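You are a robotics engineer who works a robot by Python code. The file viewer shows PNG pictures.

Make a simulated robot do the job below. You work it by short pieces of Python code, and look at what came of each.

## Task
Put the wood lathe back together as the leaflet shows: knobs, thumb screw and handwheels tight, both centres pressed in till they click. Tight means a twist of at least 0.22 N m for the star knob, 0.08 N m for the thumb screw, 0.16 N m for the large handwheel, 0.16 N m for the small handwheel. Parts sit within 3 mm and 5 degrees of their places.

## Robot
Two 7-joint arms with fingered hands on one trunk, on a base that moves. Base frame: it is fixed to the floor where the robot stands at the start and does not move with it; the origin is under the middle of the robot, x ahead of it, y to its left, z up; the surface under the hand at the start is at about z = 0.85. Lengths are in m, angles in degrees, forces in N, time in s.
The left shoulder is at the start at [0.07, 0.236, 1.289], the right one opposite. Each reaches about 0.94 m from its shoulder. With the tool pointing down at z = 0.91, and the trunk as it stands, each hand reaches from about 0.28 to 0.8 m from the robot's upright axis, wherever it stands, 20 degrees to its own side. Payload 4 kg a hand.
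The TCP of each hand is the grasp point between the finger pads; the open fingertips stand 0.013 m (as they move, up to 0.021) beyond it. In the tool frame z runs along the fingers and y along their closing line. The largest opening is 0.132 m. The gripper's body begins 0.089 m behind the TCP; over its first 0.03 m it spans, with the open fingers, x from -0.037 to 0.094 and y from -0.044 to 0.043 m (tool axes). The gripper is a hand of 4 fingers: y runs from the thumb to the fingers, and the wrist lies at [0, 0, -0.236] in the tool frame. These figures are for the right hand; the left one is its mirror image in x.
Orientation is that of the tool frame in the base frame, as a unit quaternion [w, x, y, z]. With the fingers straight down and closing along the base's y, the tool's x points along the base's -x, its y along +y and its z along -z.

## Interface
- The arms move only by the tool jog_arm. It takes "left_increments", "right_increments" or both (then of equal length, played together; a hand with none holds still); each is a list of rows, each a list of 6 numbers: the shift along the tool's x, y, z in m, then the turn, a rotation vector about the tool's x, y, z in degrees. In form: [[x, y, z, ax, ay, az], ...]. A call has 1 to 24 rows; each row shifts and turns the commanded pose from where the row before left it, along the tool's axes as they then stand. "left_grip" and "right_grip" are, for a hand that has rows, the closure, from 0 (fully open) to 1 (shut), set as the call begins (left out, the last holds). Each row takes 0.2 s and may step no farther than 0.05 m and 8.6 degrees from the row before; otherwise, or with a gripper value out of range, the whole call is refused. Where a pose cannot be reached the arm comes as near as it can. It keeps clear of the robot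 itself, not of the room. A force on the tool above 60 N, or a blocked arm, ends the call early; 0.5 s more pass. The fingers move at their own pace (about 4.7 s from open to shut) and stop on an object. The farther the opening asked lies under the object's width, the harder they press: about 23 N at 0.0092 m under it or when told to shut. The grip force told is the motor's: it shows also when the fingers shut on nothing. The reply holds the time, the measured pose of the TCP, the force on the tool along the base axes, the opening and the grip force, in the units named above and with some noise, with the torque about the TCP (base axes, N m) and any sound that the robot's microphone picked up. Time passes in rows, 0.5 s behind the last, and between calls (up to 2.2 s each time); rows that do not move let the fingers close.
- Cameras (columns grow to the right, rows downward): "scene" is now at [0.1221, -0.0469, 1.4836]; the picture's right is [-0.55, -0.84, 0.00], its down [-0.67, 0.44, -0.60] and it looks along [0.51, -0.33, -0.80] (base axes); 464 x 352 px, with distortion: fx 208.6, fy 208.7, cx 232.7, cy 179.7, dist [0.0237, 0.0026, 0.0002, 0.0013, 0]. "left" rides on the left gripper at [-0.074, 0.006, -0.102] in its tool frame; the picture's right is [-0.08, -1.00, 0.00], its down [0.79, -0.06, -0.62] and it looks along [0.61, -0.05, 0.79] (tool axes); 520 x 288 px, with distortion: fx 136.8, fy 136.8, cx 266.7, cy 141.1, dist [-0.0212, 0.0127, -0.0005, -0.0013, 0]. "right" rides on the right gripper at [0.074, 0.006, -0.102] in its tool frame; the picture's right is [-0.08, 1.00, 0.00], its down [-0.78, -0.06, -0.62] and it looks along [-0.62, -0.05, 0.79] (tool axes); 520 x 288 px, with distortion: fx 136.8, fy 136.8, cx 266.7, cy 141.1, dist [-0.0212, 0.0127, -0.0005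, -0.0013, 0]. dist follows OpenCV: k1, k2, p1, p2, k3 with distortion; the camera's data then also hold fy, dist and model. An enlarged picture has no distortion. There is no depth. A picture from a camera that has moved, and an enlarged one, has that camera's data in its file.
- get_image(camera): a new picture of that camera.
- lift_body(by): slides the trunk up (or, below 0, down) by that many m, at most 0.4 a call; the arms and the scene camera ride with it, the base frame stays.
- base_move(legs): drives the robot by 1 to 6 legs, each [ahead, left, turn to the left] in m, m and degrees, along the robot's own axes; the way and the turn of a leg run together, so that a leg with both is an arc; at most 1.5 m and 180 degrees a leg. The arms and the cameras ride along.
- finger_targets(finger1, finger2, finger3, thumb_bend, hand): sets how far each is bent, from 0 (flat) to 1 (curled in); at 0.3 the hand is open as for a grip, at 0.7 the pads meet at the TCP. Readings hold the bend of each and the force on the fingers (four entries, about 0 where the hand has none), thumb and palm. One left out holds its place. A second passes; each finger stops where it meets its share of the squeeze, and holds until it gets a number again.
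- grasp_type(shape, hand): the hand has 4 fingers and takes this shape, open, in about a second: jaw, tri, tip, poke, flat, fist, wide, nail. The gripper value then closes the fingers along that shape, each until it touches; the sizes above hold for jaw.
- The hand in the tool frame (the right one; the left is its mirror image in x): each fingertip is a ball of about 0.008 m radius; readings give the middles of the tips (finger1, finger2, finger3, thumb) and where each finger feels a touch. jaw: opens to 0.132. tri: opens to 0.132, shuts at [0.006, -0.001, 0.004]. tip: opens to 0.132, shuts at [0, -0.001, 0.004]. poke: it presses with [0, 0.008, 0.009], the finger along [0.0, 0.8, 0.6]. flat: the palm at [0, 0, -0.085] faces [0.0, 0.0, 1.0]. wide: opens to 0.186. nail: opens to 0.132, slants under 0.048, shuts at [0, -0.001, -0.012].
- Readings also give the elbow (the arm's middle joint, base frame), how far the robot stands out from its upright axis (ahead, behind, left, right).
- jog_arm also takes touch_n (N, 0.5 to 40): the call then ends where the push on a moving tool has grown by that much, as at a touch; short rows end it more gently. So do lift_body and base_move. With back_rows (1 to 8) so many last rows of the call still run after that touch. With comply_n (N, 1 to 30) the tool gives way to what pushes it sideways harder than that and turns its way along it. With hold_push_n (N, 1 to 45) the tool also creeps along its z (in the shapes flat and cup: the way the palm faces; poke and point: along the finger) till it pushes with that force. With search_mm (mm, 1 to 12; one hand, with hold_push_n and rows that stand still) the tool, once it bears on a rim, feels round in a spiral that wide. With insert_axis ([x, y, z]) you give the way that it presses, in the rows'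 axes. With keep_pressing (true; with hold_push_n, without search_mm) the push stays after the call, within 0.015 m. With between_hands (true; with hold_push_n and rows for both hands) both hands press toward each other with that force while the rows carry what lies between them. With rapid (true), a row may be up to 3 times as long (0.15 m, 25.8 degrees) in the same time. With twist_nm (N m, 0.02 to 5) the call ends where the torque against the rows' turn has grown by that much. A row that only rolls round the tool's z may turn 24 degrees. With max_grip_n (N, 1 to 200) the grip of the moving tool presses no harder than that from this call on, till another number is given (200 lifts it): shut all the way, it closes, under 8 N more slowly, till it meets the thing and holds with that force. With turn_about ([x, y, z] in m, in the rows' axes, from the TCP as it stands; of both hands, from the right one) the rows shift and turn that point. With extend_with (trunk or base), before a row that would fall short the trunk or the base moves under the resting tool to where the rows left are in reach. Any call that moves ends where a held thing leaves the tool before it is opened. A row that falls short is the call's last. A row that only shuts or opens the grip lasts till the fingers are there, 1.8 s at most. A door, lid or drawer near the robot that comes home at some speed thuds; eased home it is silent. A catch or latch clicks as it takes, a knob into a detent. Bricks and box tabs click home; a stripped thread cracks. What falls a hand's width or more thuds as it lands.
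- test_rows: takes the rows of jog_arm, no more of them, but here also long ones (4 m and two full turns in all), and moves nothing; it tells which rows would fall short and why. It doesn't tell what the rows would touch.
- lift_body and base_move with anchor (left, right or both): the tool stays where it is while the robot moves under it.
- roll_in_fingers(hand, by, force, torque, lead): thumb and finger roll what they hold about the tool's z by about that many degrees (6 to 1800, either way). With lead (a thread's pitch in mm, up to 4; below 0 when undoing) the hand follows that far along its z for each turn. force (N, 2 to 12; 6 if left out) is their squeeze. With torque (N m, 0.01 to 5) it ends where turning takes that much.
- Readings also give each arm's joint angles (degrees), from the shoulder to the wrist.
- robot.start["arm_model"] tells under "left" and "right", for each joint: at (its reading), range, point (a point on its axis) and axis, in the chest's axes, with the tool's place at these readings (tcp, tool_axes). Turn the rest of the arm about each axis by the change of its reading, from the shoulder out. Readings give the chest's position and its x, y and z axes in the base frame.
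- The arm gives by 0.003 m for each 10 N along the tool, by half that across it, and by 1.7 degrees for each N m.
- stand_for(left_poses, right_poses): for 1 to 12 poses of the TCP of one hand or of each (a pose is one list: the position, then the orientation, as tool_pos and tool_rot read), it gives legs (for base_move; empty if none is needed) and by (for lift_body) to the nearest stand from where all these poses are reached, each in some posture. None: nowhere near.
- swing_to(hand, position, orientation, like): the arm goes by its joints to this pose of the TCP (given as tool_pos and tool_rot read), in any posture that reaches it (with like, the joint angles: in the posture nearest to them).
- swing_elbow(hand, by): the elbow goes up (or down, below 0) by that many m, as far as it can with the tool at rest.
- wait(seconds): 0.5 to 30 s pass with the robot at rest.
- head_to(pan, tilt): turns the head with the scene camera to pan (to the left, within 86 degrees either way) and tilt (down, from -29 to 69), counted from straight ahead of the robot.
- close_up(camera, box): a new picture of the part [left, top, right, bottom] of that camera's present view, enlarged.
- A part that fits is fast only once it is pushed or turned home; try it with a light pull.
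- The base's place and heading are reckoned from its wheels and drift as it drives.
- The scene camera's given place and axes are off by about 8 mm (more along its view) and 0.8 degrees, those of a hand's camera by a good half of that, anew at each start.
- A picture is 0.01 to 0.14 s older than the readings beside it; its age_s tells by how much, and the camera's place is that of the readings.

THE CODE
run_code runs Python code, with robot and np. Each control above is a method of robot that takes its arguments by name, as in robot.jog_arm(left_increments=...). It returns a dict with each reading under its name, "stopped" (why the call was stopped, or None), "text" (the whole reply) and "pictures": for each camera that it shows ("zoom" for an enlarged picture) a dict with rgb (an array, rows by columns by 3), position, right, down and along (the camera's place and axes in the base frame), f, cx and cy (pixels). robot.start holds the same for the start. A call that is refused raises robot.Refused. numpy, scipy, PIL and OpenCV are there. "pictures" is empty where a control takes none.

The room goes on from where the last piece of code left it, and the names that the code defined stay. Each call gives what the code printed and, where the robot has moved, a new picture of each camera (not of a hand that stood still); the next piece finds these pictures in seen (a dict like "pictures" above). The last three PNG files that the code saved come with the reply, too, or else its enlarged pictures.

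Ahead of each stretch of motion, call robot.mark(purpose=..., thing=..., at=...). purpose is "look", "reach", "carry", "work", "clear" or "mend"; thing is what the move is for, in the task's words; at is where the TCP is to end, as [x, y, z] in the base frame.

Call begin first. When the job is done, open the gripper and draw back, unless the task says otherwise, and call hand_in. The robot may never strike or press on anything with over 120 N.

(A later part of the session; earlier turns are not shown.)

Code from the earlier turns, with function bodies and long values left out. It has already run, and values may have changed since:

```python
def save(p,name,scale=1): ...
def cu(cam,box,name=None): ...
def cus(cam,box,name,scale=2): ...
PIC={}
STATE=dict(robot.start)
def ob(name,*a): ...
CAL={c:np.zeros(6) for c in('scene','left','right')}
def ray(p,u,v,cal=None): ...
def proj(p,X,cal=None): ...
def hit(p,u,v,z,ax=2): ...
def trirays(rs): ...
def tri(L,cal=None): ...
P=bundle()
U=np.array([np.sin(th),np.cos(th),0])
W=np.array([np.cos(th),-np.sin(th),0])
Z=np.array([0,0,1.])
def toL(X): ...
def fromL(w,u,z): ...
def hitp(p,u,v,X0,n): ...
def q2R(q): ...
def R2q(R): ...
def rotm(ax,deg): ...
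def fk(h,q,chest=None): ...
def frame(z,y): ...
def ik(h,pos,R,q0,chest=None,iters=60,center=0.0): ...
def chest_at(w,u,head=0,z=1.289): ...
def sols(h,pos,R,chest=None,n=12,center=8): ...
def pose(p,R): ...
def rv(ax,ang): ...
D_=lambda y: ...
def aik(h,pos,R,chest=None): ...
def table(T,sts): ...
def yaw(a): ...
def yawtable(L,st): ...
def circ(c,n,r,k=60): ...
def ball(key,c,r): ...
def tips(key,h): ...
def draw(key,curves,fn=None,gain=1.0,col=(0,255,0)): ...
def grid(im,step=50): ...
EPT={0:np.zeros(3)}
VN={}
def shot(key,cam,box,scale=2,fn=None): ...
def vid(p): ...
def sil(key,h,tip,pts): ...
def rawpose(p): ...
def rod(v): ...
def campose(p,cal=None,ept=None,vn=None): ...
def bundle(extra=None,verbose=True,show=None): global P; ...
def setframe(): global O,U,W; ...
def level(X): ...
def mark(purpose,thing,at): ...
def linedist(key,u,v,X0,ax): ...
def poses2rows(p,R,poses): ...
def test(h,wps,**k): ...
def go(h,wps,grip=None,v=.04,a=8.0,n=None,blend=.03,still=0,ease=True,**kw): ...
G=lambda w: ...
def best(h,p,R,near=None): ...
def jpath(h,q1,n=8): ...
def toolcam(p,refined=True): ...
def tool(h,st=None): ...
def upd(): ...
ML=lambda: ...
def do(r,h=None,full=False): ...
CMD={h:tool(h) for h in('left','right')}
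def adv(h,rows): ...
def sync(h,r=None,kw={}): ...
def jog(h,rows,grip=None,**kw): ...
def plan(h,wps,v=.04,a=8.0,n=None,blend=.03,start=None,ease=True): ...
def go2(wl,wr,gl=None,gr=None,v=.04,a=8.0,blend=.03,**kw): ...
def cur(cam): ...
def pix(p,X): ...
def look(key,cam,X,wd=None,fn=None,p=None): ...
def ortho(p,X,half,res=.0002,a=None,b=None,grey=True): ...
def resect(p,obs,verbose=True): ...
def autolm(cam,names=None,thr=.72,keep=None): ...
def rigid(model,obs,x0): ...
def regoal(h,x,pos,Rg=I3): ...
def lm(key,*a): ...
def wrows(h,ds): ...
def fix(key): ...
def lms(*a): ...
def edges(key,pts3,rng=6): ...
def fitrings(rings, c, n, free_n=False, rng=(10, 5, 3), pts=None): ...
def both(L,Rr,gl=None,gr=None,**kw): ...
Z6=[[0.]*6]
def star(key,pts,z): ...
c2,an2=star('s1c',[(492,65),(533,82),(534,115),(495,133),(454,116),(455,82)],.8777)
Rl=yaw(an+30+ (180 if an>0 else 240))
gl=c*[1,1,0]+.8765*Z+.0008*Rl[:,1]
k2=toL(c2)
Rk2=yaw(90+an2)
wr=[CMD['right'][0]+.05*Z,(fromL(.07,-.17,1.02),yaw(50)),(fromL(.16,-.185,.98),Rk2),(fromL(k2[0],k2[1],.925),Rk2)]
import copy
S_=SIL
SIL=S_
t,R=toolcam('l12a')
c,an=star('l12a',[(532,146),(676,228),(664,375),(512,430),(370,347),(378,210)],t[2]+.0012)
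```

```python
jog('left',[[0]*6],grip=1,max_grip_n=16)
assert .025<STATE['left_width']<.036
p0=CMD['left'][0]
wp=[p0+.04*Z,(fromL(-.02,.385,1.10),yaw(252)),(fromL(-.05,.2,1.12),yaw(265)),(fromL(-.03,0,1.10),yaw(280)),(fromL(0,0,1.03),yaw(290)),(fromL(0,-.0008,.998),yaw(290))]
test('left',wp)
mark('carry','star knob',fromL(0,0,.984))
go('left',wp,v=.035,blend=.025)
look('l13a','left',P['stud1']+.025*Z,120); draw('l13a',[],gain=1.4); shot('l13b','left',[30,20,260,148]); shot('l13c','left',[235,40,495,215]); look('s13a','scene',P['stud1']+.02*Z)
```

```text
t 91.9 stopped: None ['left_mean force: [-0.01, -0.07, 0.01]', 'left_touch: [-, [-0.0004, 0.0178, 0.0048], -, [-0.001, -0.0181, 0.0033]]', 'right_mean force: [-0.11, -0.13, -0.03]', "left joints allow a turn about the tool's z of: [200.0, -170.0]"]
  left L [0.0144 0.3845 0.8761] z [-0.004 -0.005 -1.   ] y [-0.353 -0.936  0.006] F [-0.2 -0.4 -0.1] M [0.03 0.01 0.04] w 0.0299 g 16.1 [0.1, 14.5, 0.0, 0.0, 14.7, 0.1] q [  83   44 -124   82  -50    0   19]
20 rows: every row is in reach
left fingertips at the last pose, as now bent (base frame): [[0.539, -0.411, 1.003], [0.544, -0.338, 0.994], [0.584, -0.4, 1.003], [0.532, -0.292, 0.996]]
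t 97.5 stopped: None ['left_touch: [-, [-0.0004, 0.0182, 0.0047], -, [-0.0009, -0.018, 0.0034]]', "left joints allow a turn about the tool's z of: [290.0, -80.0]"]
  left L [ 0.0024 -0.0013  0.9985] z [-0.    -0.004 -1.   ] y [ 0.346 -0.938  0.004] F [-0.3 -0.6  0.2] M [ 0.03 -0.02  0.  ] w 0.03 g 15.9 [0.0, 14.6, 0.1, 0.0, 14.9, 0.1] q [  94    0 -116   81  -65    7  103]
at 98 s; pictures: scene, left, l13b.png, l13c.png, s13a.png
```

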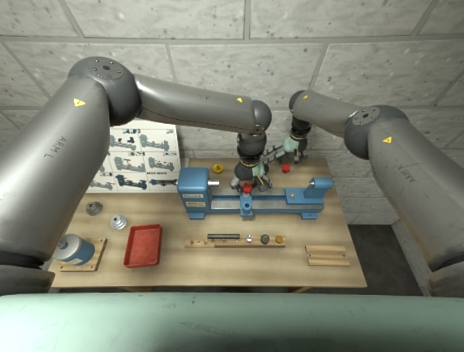

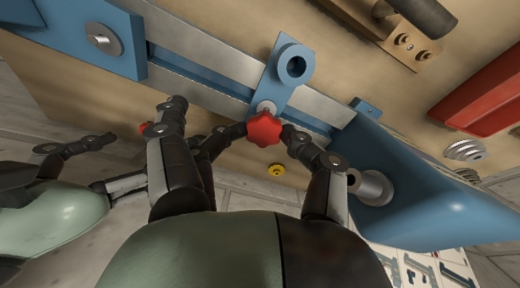

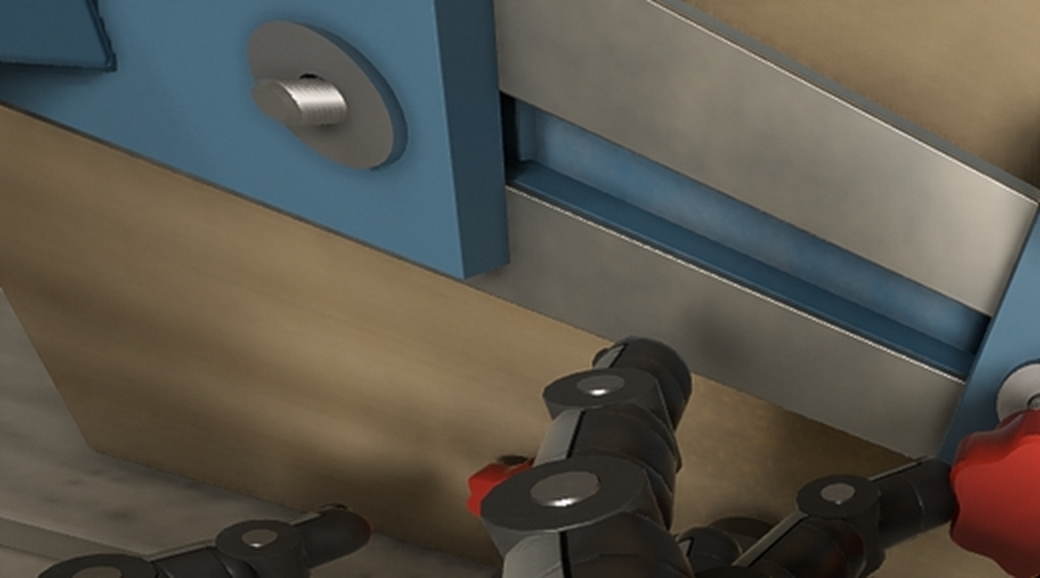

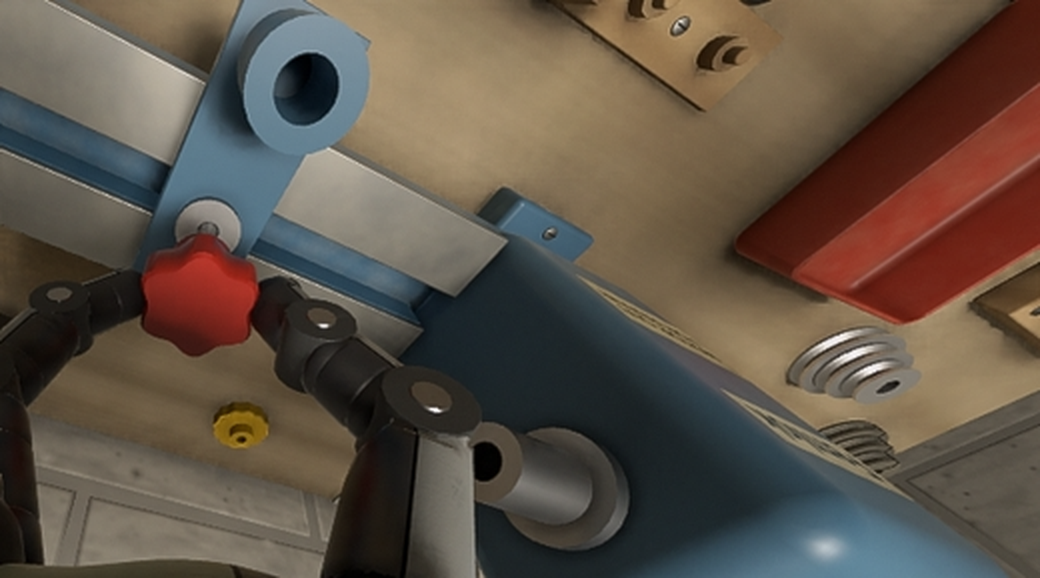

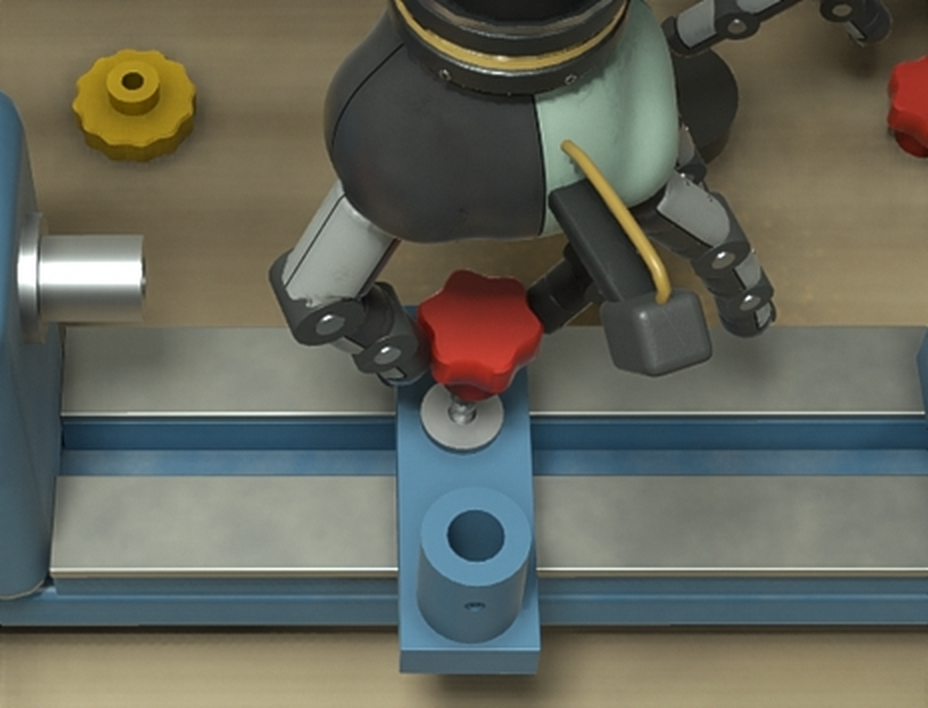

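```python
lms('stud2','l13b',273,103,'qA','l13b',464,279,'sock0','l13c',306,90,'footL','l13c',549,233,'rs0','l13c',681,26,'wayFL','l13c',508,239,'wayFLi','l13c',457,297,'smallw','l13c',241,439); fix('l13b')
t,R=toolcam('l13a'); print(ML()@R[:,2])
def starline(c,R,r0=.0165,a=.0018):
    th=np.linspace(0,2*np.pi,121); r=r0+a*np.cos(6*th); return c+(r*np.cos(th))[:,None]*R[:,0]+(r*np.sin(th))[:,None]*R[:,1]
kc=t+R@np.array([0,-.0005,-.0012])
draw('l13a',[starline(kc,R),circ(kc+.026*R[:,2],Z,.011),circ(fromL(0,0,.9465),Z,.004),circ(fromL(0,0,.9465),Z,.013)],gain=1.4)
```

```text
left resect [-0.7 -0.5 -1.6] [-0.09  0.1  -0.03] res [0.1 0.2 0.2 0.4 0.3 0.1 0.8 0.3]
left fixed at [ 0.0015 -0.0022  0.9996]
[ 0.0004 -0.0027 -1.    ]
at 98 s; pictures: l13a.png
```

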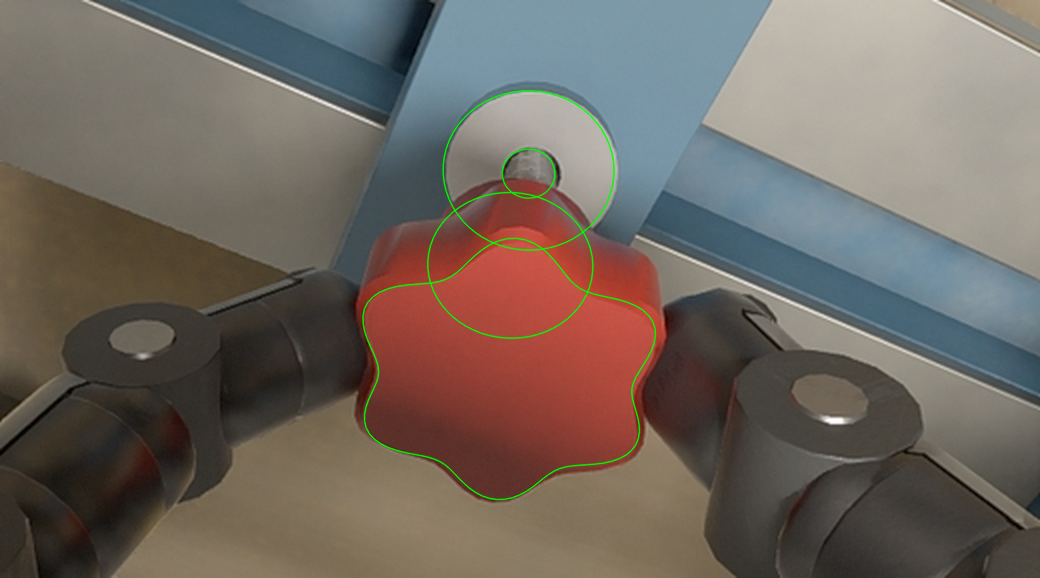

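```python
Rg=yaw(290); g=fromL(0,.0002,.991)+.0005*Rg[:,1]
go('left',[(g,Rg)],v=.005)
r=jog('left',wrows('left',[-.0015*Z]*12),touch_n=3)
look('l14a','left',P['stud1']+.02*Z,120); draw('l14a',[],gain=1.4); shot('l14b','left',[30,10,430,232]); look('s14a','scene',P['stud1']+.02*Z)
```

```text
t 98.5 stopped: None ['left_touch: [-, [-0.0012, 0.0183, 0.0044], -, [-0.0007, -0.0178, 0.0037]]', "left joints allow a turn about the tool's z of: [290.0, -80.0]"]
  left L [-0.0007  0.0017  0.9911] z [-0.    -0.001 -1.   ] y [ 0.337 -0.941  0.001] F [-1.  -0.5 -0.1] M [-0.01  0.02  0.  ] w 0.03 g 15.5 [0.1, 14.6, 0.0, 0.0, 14.9, 0.1] q [  93    0 -116   81  -64    6  102]
t 100.4 stopped: stopped in row 7 (left hand): the force on the tool changed by as much as was asked; the commanded pose now lies on the row's line, as far along as the tool got ['left_touch: [-, [-0.0011, 0.0186, 0.005], -, [-0.0011, -0.0183, 0.0029]]', "left joints allow a turn about the tool's z of: [290.0, -80.0]", "stopped in row 7 (left hand): the force on the tool changed by as much as was asked; the commanded pose now lies on the row's line, as far along as the tool got"]
  left L [-0.0024  0.0009  0.9844] z [-0.001 -0.004 -1.   ] y [ 0.337 -0.941  0.004] F [-0.3  0.3  0.4] M [-0.03 -0.02  0.01] w 0.03 g 15.9 [0.0, 15.6, 0.1, 0.0, 15.7, 0.0] q [  92    0 -116   80  -64    6  102]
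at 100 s; pictures: scene, left, l14a.png, l14b.png, s14a.png
```

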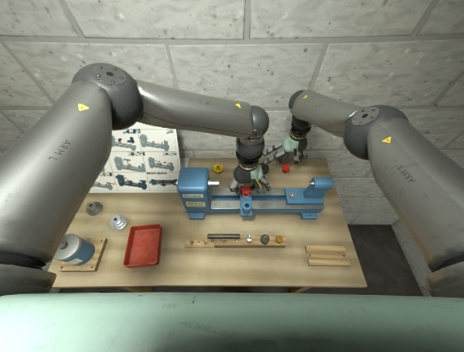

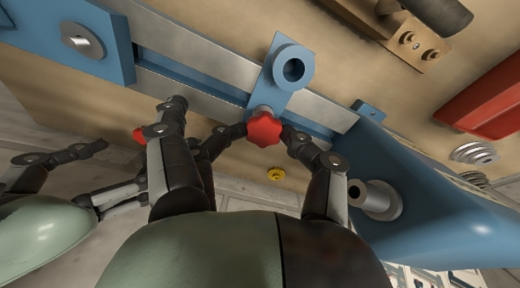

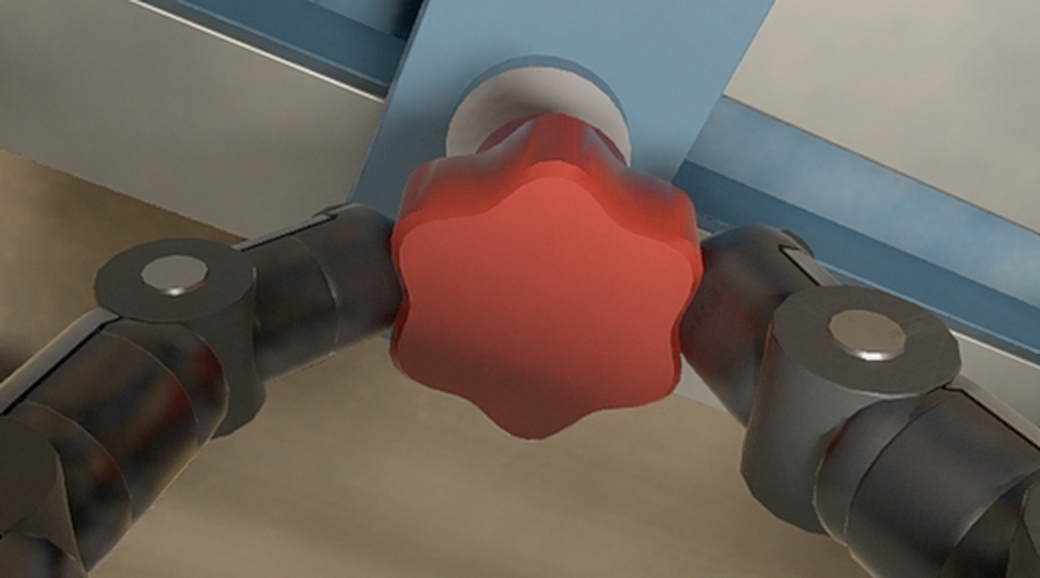

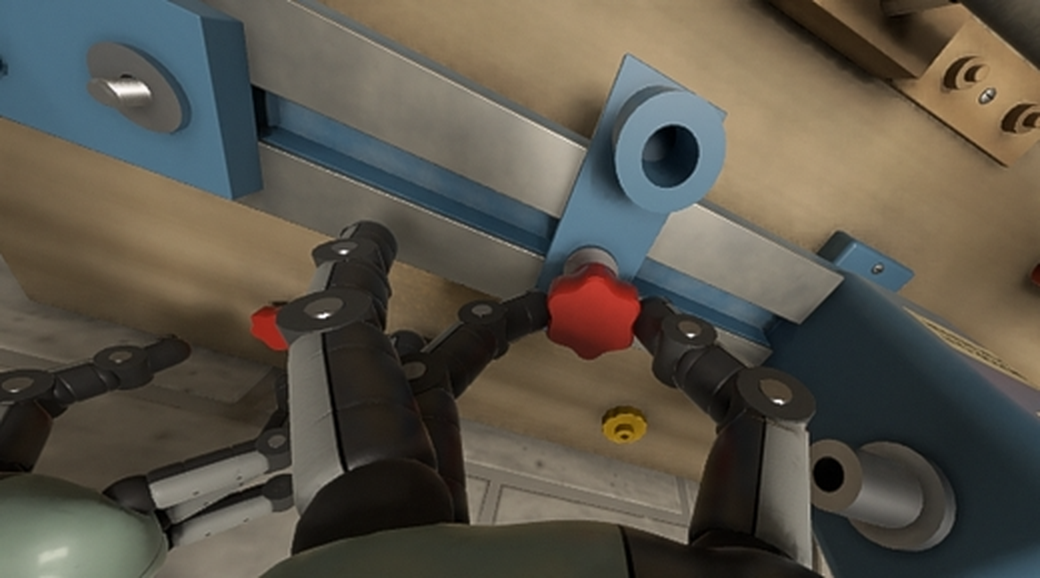

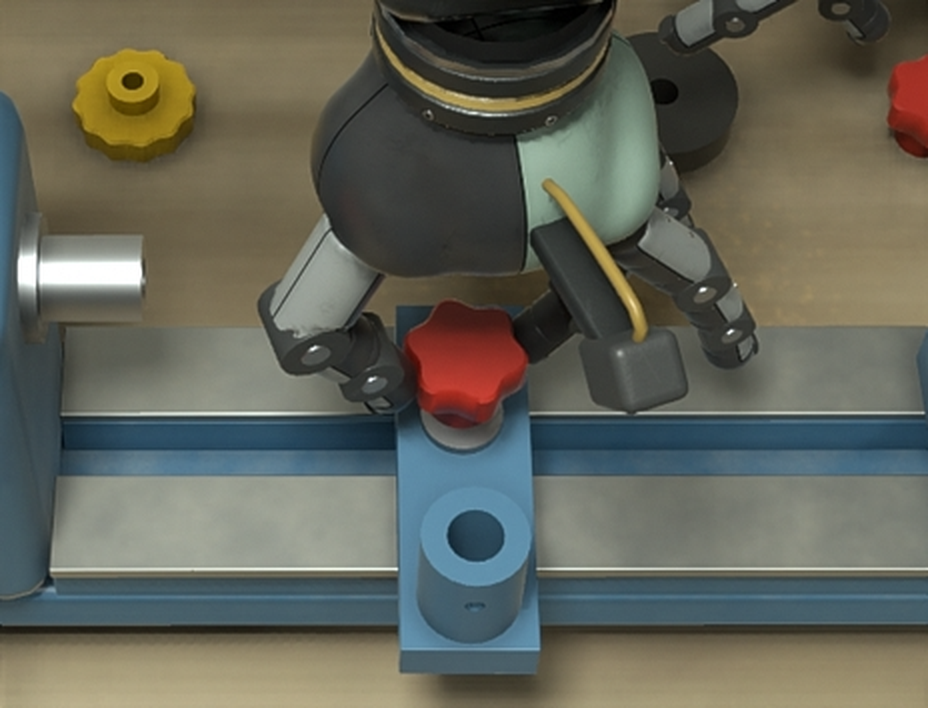

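```python
lm('l14b','stud2',98,89,'qA',232,201,'sock0',670,157,'footL',878,269,'rs0',987,95,'wayFL',843,275,'wayFLi',801,325,'smallw',624,436,'pD',625,55,'spin',827,474); fix('l14b')
t,R=toolcam('l14a'); kc=t+R@np.array([0,-.0005,-.0012]); print(toL(kc))
lm('s14a','smallw',132,80,'sock0',475,536,'wayFL',52,569,'pC',400,650,'pD',540,651)
draw('l14a',[starline(kc,R),circ(kc+.028*R[:,2],Z,.012),circ(fromL(0,0,.9465),Z,.013)],gain=1.4)
draw('s14a',[starline(fromL(0,0,kc[2]),R),circ(fromL(0,0,kc[2]-.028),Z,.012),circ(fromL(0,0,.9465),Z,.013)],gain=1.2)
draw('r2c',[circ(c2,Z,.018),circ(c2-.028*Z,Z,.012),circ(c2-.026*Z,Z,.012)],gain=1.4)
```

```text
left resect [-0.5  1.8  0.7] [-0.11  0.14 -0.01] res [1.  0.7 0.4 0.3 0.4 1.  1.  0.4 0.5 0.3]
left fixed at [-0.0004  0.0016  0.9851]
[-0.0006  0.0021  0.9863]
scene resect [-0.4 -0.   0.3] [-0.03 -0.01  0.02] res [0.2 0.1 0.6 0.1 0.3]
at 100 s; pictures: l14a.png, s14a.png, r2c.png
```

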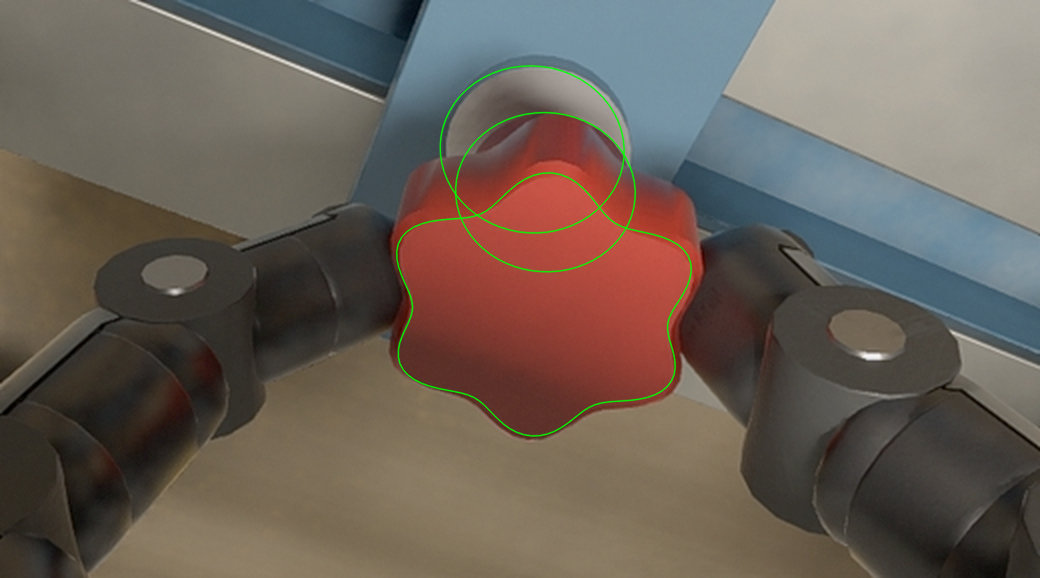

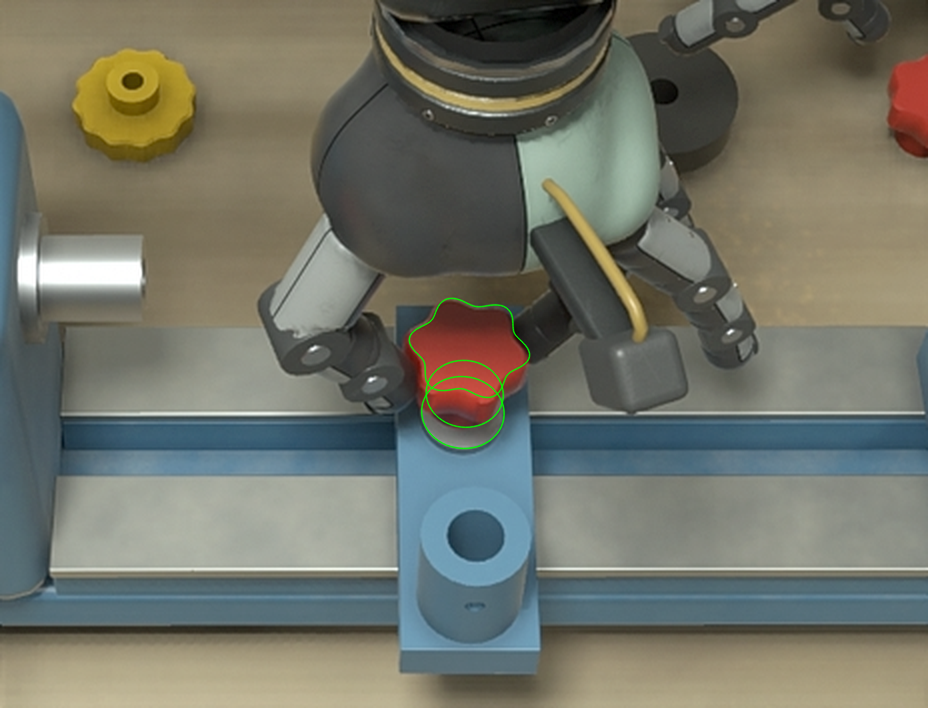

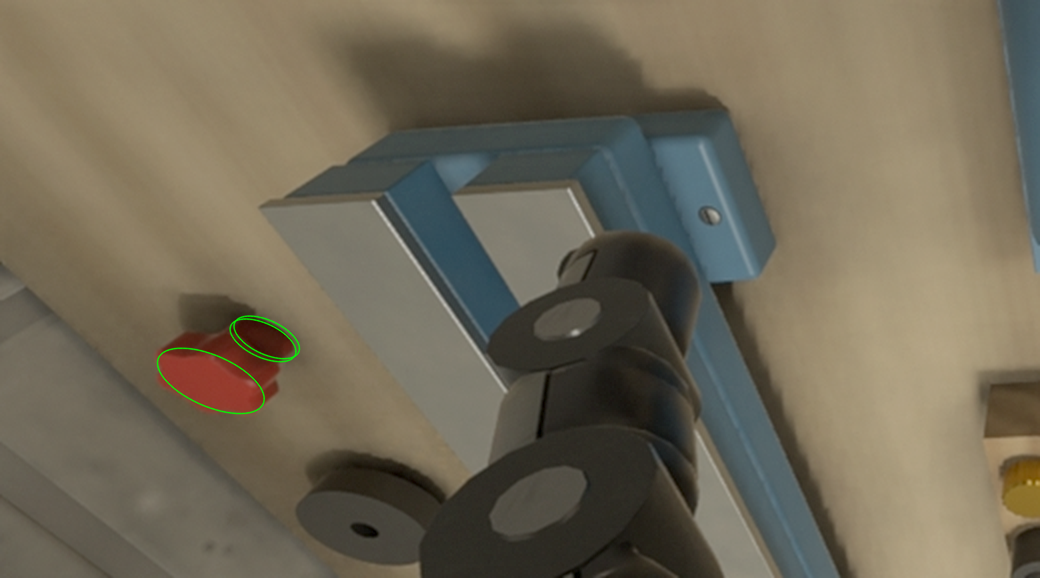

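```python
mark('work','star knob',fromL(0,0,.973))
r=jog('left',wrows('left',[-.0011*U+.0003*W+.0003*Z,0*Z]+[-.001*Z]*6),touch_n=5)
look('l15a','left',P['stud1']+.02*Z,120); shot('l15b','left',[235,25,435,200]); look('s15a','scene',P['stud1']+.02*Z)
```

```text
t 102.2 stopped: stopped in row 7 (left hand): the force on the tool changed by as much as was asked; the commanded pose now lies on the row's line, as far along as the tool got ['left_touch: [-, [-0.0004, 0.0178, 0.0054], -, [-0.0009, -0.0179, 0.0027]]', "left joints allow a turn about the tool's z of: [290.0, -80.0]", "stopped in row 7 (left hand): the force on the tool changed by as much as was asked; the commanded pose now lies on the row's line, as far along as the tool got"]
  left L [-0.0002  0.0007  0.984 ] z [-0.002 -0.002 -1.   ] y [ 0.337 -0.942  0.001] F [ 0.3 -0.8  2. ] M [ 0.02  0.03 -0.01] w 0.0302 g 15.8 [0.1, 16.0, 0.0, 0.0, 16.3, 0.0] q [  92    0 -116   80  -64    6  102]
at 102 s; pictures: scene, l15a.png, l15b.png, s15a.png
```

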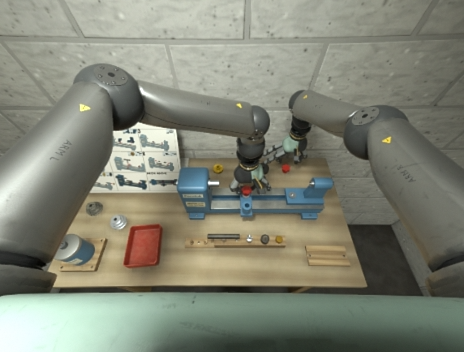

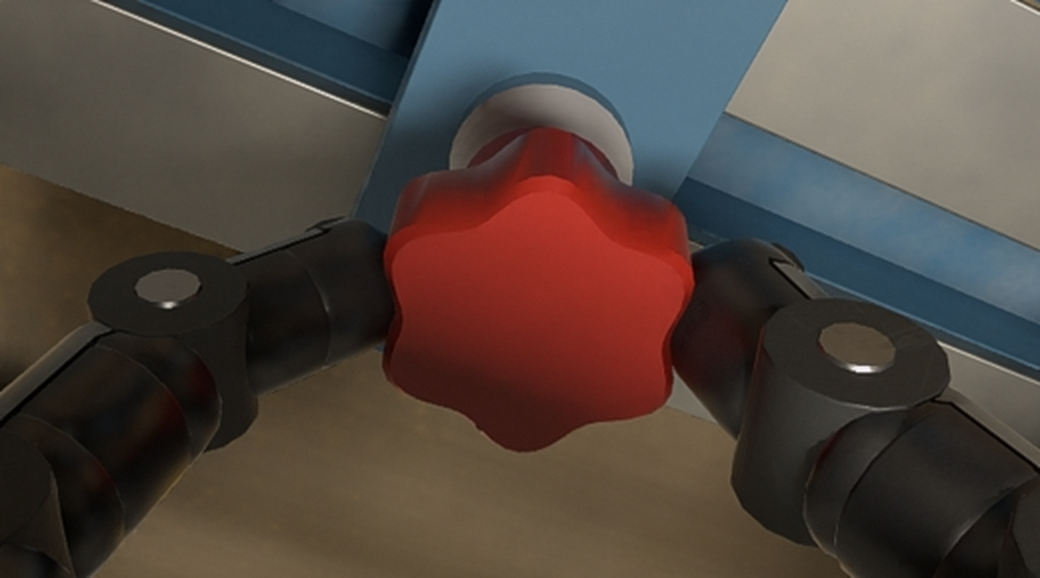

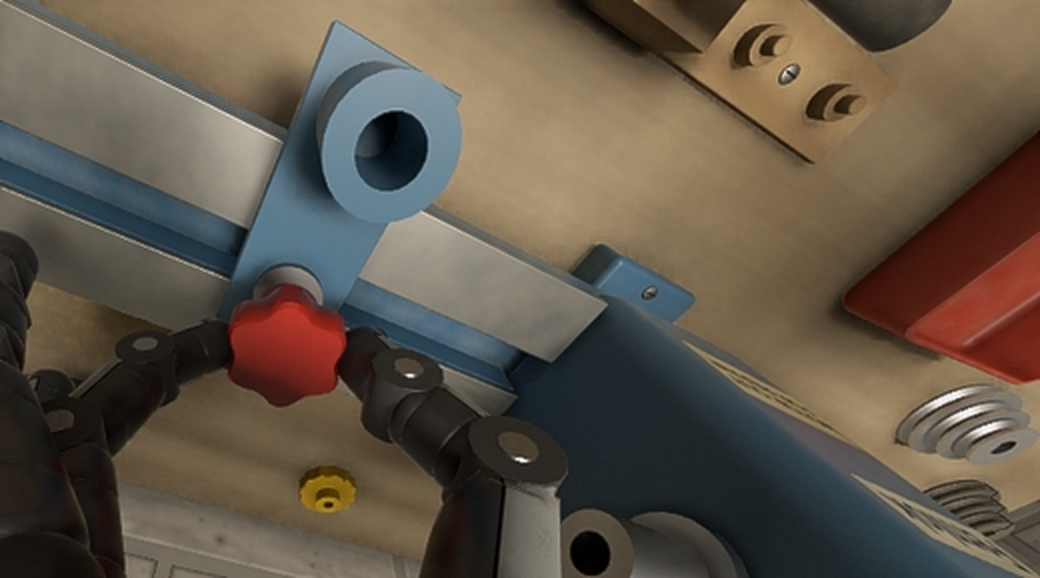

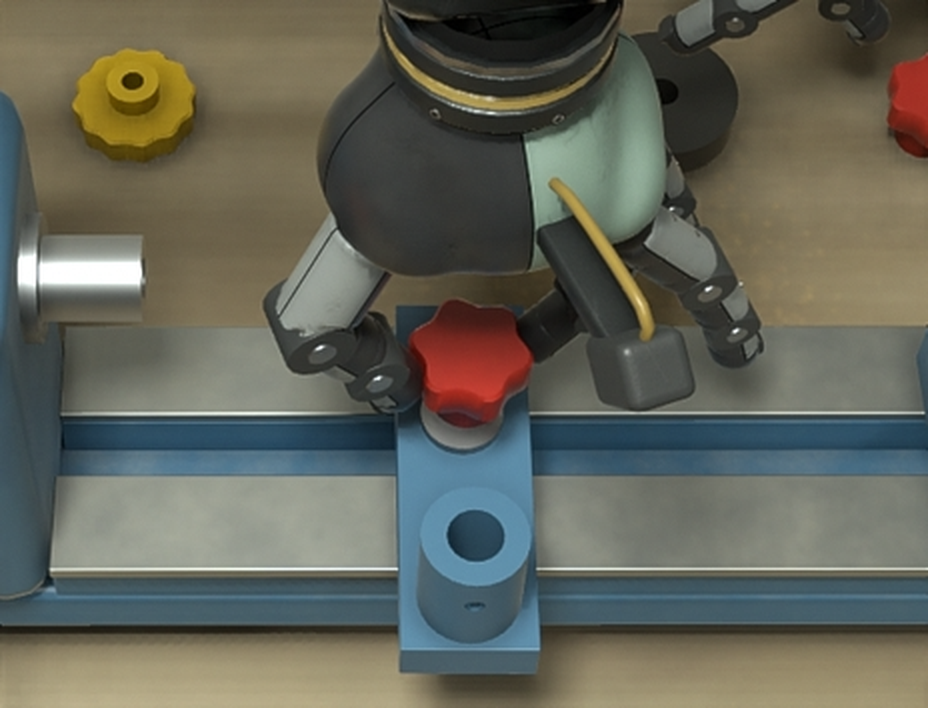

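```python
r=jog('left',[[0,0,0,0,0,10]]*7,hold_push_n=4)
r=jog('left',[[0,0,-.001,0,0,0]]*3+Z6*2)
look('l15a','left',P['stud1']+.02*Z,120); look('s15a','scene',P['stud1']+.02*Z)
```

```text
t 104.0 stopped: None ['left_touch: [-, [-0.0009, 0.0172, 0.0045], -, [-0.0011, -0.0176, 0.003]]', "left joints allow a turn about the tool's z of: [220.0, -150.0]"]
  left L [ 0.0007 -0.0015  0.9763] z [ 0.001 -0.002 -1.   ] y [-0.771 -0.637 -0.   ] F [ 2.1 -1.5  2.2] M [-0.04  0.05  0.02] w 0.0302 g 16.2 [0.0, 15.6, 0.1, 0.0, 16.2, 0.0] q [  98   -5 -128   82  -53   13   38]
t 105.1 stopped: None ['left_mean force: [2.8, -2.86, -4.84]', 'left_touch: [-, [-0.0015, 0.0177, 0.0049], -, [-0.0013, -0.0185, 0.0031]]', 'right_mean force: [-0.45, -0.48, 0.59]', "left joints allow a turn about the tool's z of: [220.0, -150.0]"]
  left L [0.0012 0.0006 0.978 ] z [-0.    -0.003 -1.   ] y [-0.771 -0.637  0.002] F [ 2.7 -2.8 -3.9] M [-0.03 -0.01  0.04] w 0.0302 g 15.7 [0.0, 15.3, 0.0, 0.1, 15.6, 0.0] q [  98   -4 -127   82  -53   13   38]
at 105 s; pictures: scene, left, l15a.png, s15a.png
```

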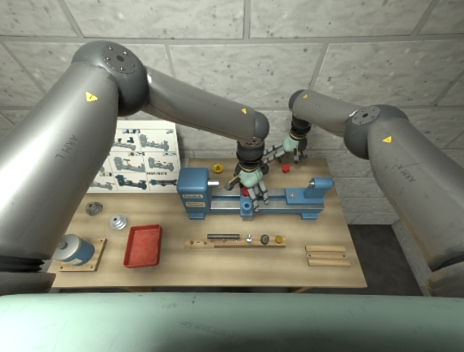

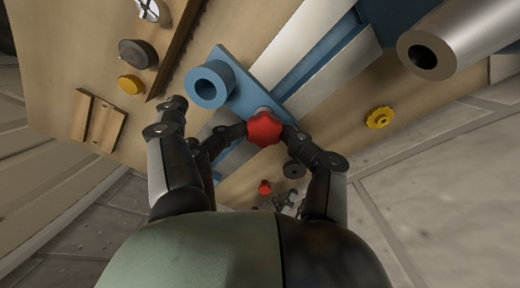

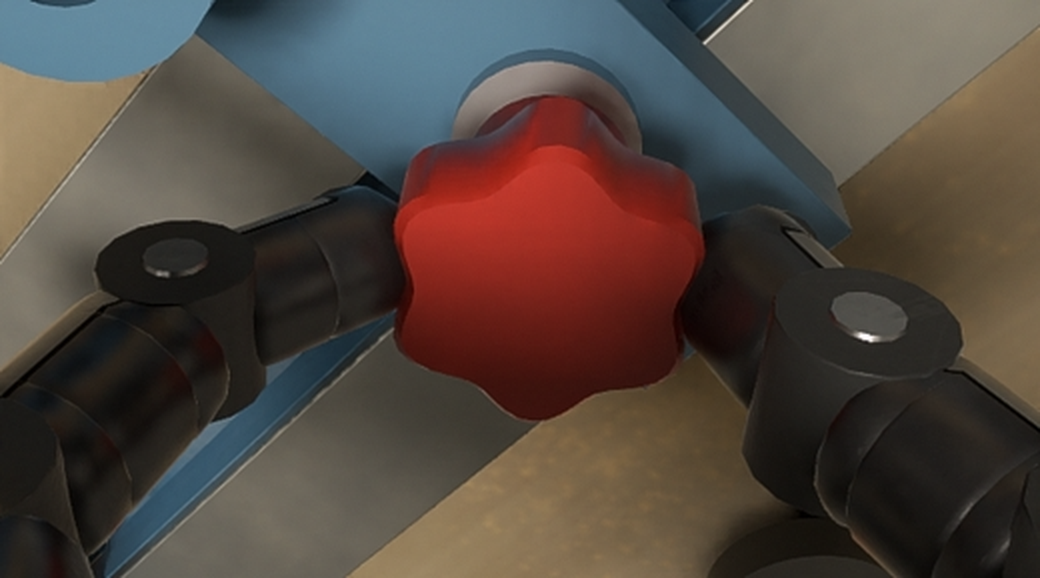

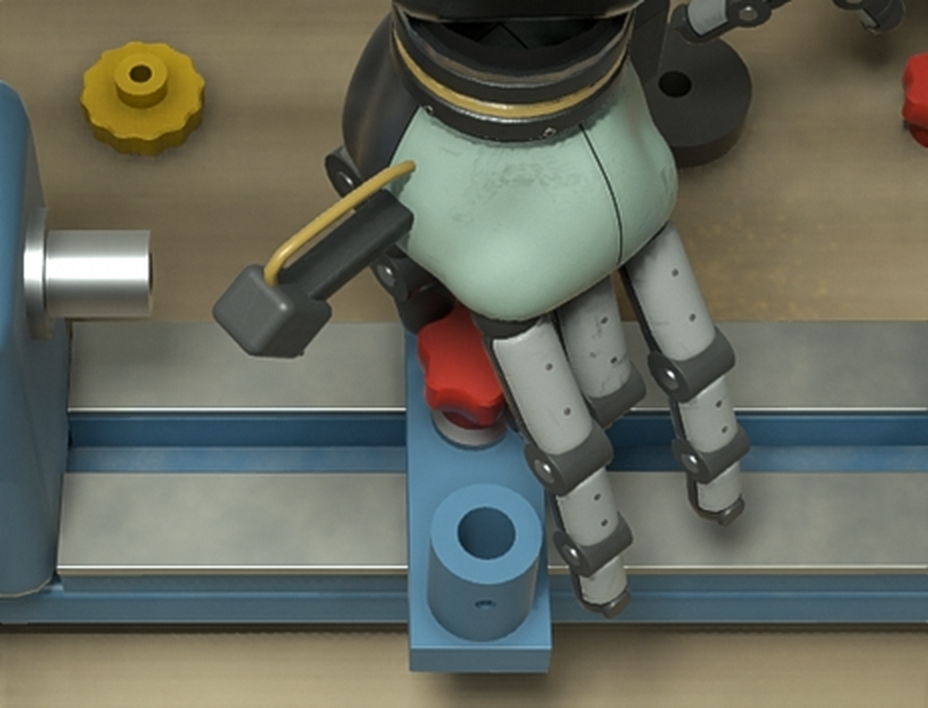

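```python
r=jog('left',[[0,0,.0015,0,0,0],[0]*6]+[[0,0,0,0,0,-15]]*4,grip=G(.046))
look('l16a','left',P['stud1']+.02*Z,120); shot('l16b','left',[235,25,435,200]); shot('l16c','left',[30,10,260,140]);
```

```text
t 106.8 stopped: None ["left joints allow a turn about the tool's z of: [280.0, -90.0]"]
  left L [0.0001 0.0012 0.9788] z [ 0.     0.003 -1.   ] y [ 0.172 -0.985 -0.003] F [ 0.  -1.1  0.7] M [-0.    0.01 -0.03] w 0.0454 g 0.0 [0.1, 0.0, 0.0, 0.0, 0.0, 0.0] q [  91   -1 -116   79  -65    5   91]
at 107 s; pictures: scene, left, l16a.png, l16b.png, l16c.png
```

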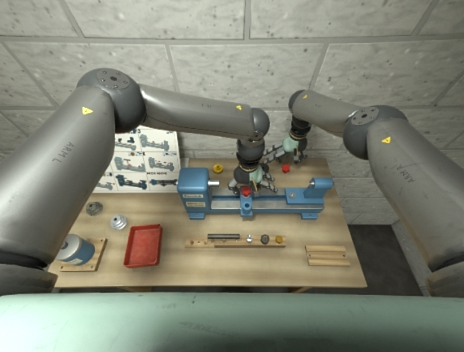

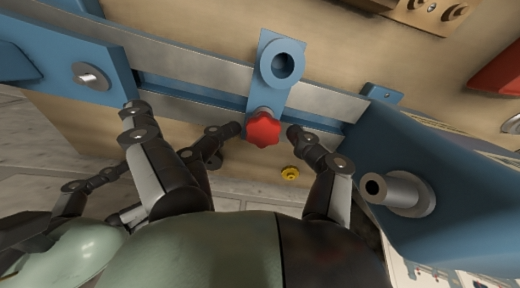

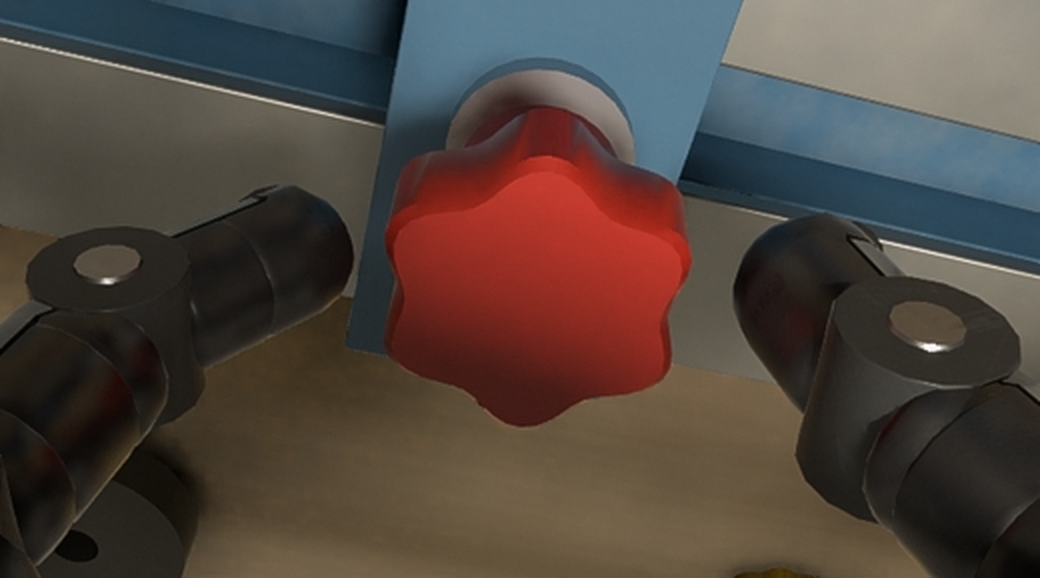

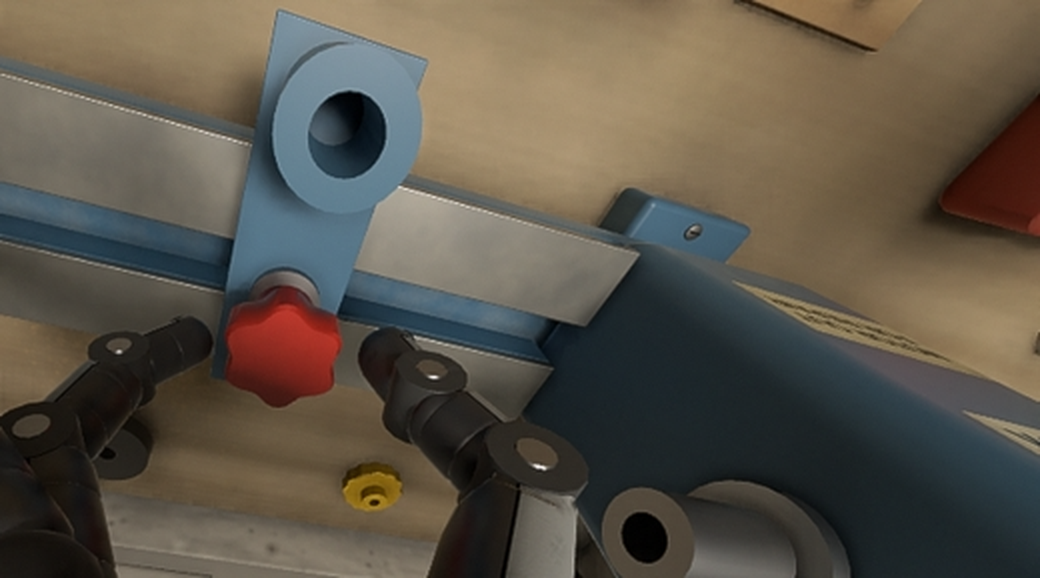

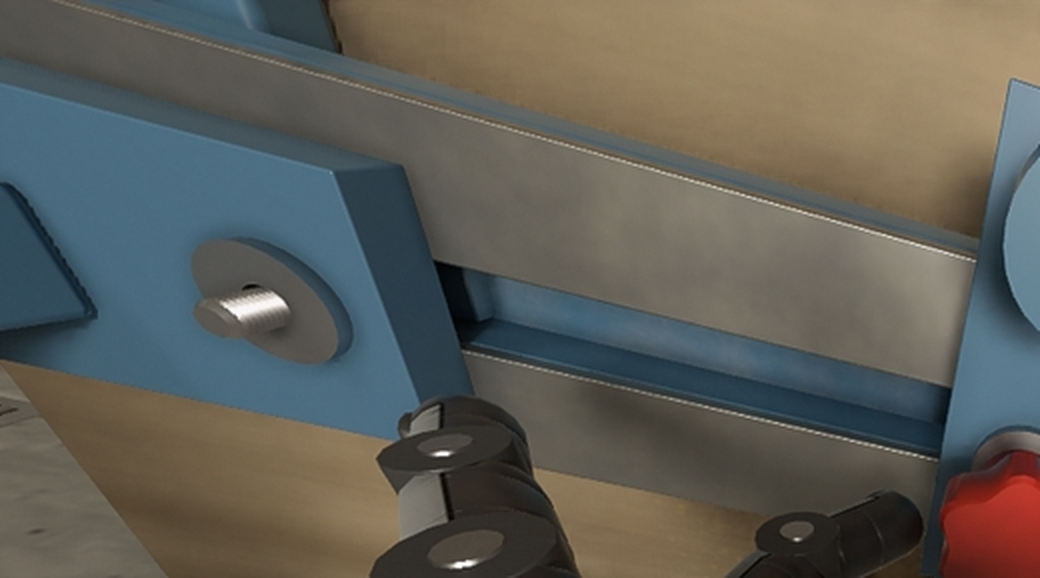

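```python
lms('stud2','l16c',212,321,'qB','l16c',332,173,'sock0','l16b',346,135,'footL','l16b',693,232,'wayFL','l16b',640,254,'wayFLi','l16b',585,327,'smallw','l16b',374,502,'spin','l16b',643,537); fix('l16b')
def kz(key,u,v,s):
    o,d=ray(key,u,v); X,e=trirays([(o,d),(s,Z)]); print('knob top z',X[2].round(4),'miss',round(2000*e[0],1)); return X[2]
def cross(a,b,c,d):
    h=lambda p:np.r_[p,1.]; x=np.cross(np.cross(h(a),h(b)),np.cross(h(c),h(d))); return x[:2]/x[2]
kz('l16a',*cross((674,244),(396,351),(402,228),(660,376)),P['stud1'])
r=do(robot.roll_in_fingers(hand='left',by=180,force=8,torque=.12,lead=1.25),'left'); sync('left')
look('l17a','left',P['stud1']+.02*Z,120); look('s17a','scene',P['stud1']+.02*Z)
```

```text
left resect [-0.4 -0.2  0.1] [-0.09  0.04 -0.09] res [0.1 0.2 0.6 0.1 0.5 0.1 0.4 0.2]
left fixed at [0.0002 0.0009 0.9787]
knob top z 0.9803 miss 0.1
t 114.6 stopped: None ['left_mean force: [0.89, 0.27, 0.55]', 'left_touch: [[-0.0262, 0.0702, -0.0045], -, -, -]', 'right_mean force: [0.1, -0.16, -0.05]', 'fingers rolled: 180.0', 'strokes: 2']
  left L [-0.0005  0.001   0.9782] z [-0.     0.001 -1.   ] y [-0.167  0.986  0.001] F [-0.7 -0.1 -0.4] M [0.02 0.01 0.04] w 0.0429 g 0.0 [0.5, 0.0, 0.1, 0.1, 0.1, 0.0] q [ 100   -6 -130   83  -50   14  -80]
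at 115 s; pictures: scene, left, l17a.png, s17a.png
```

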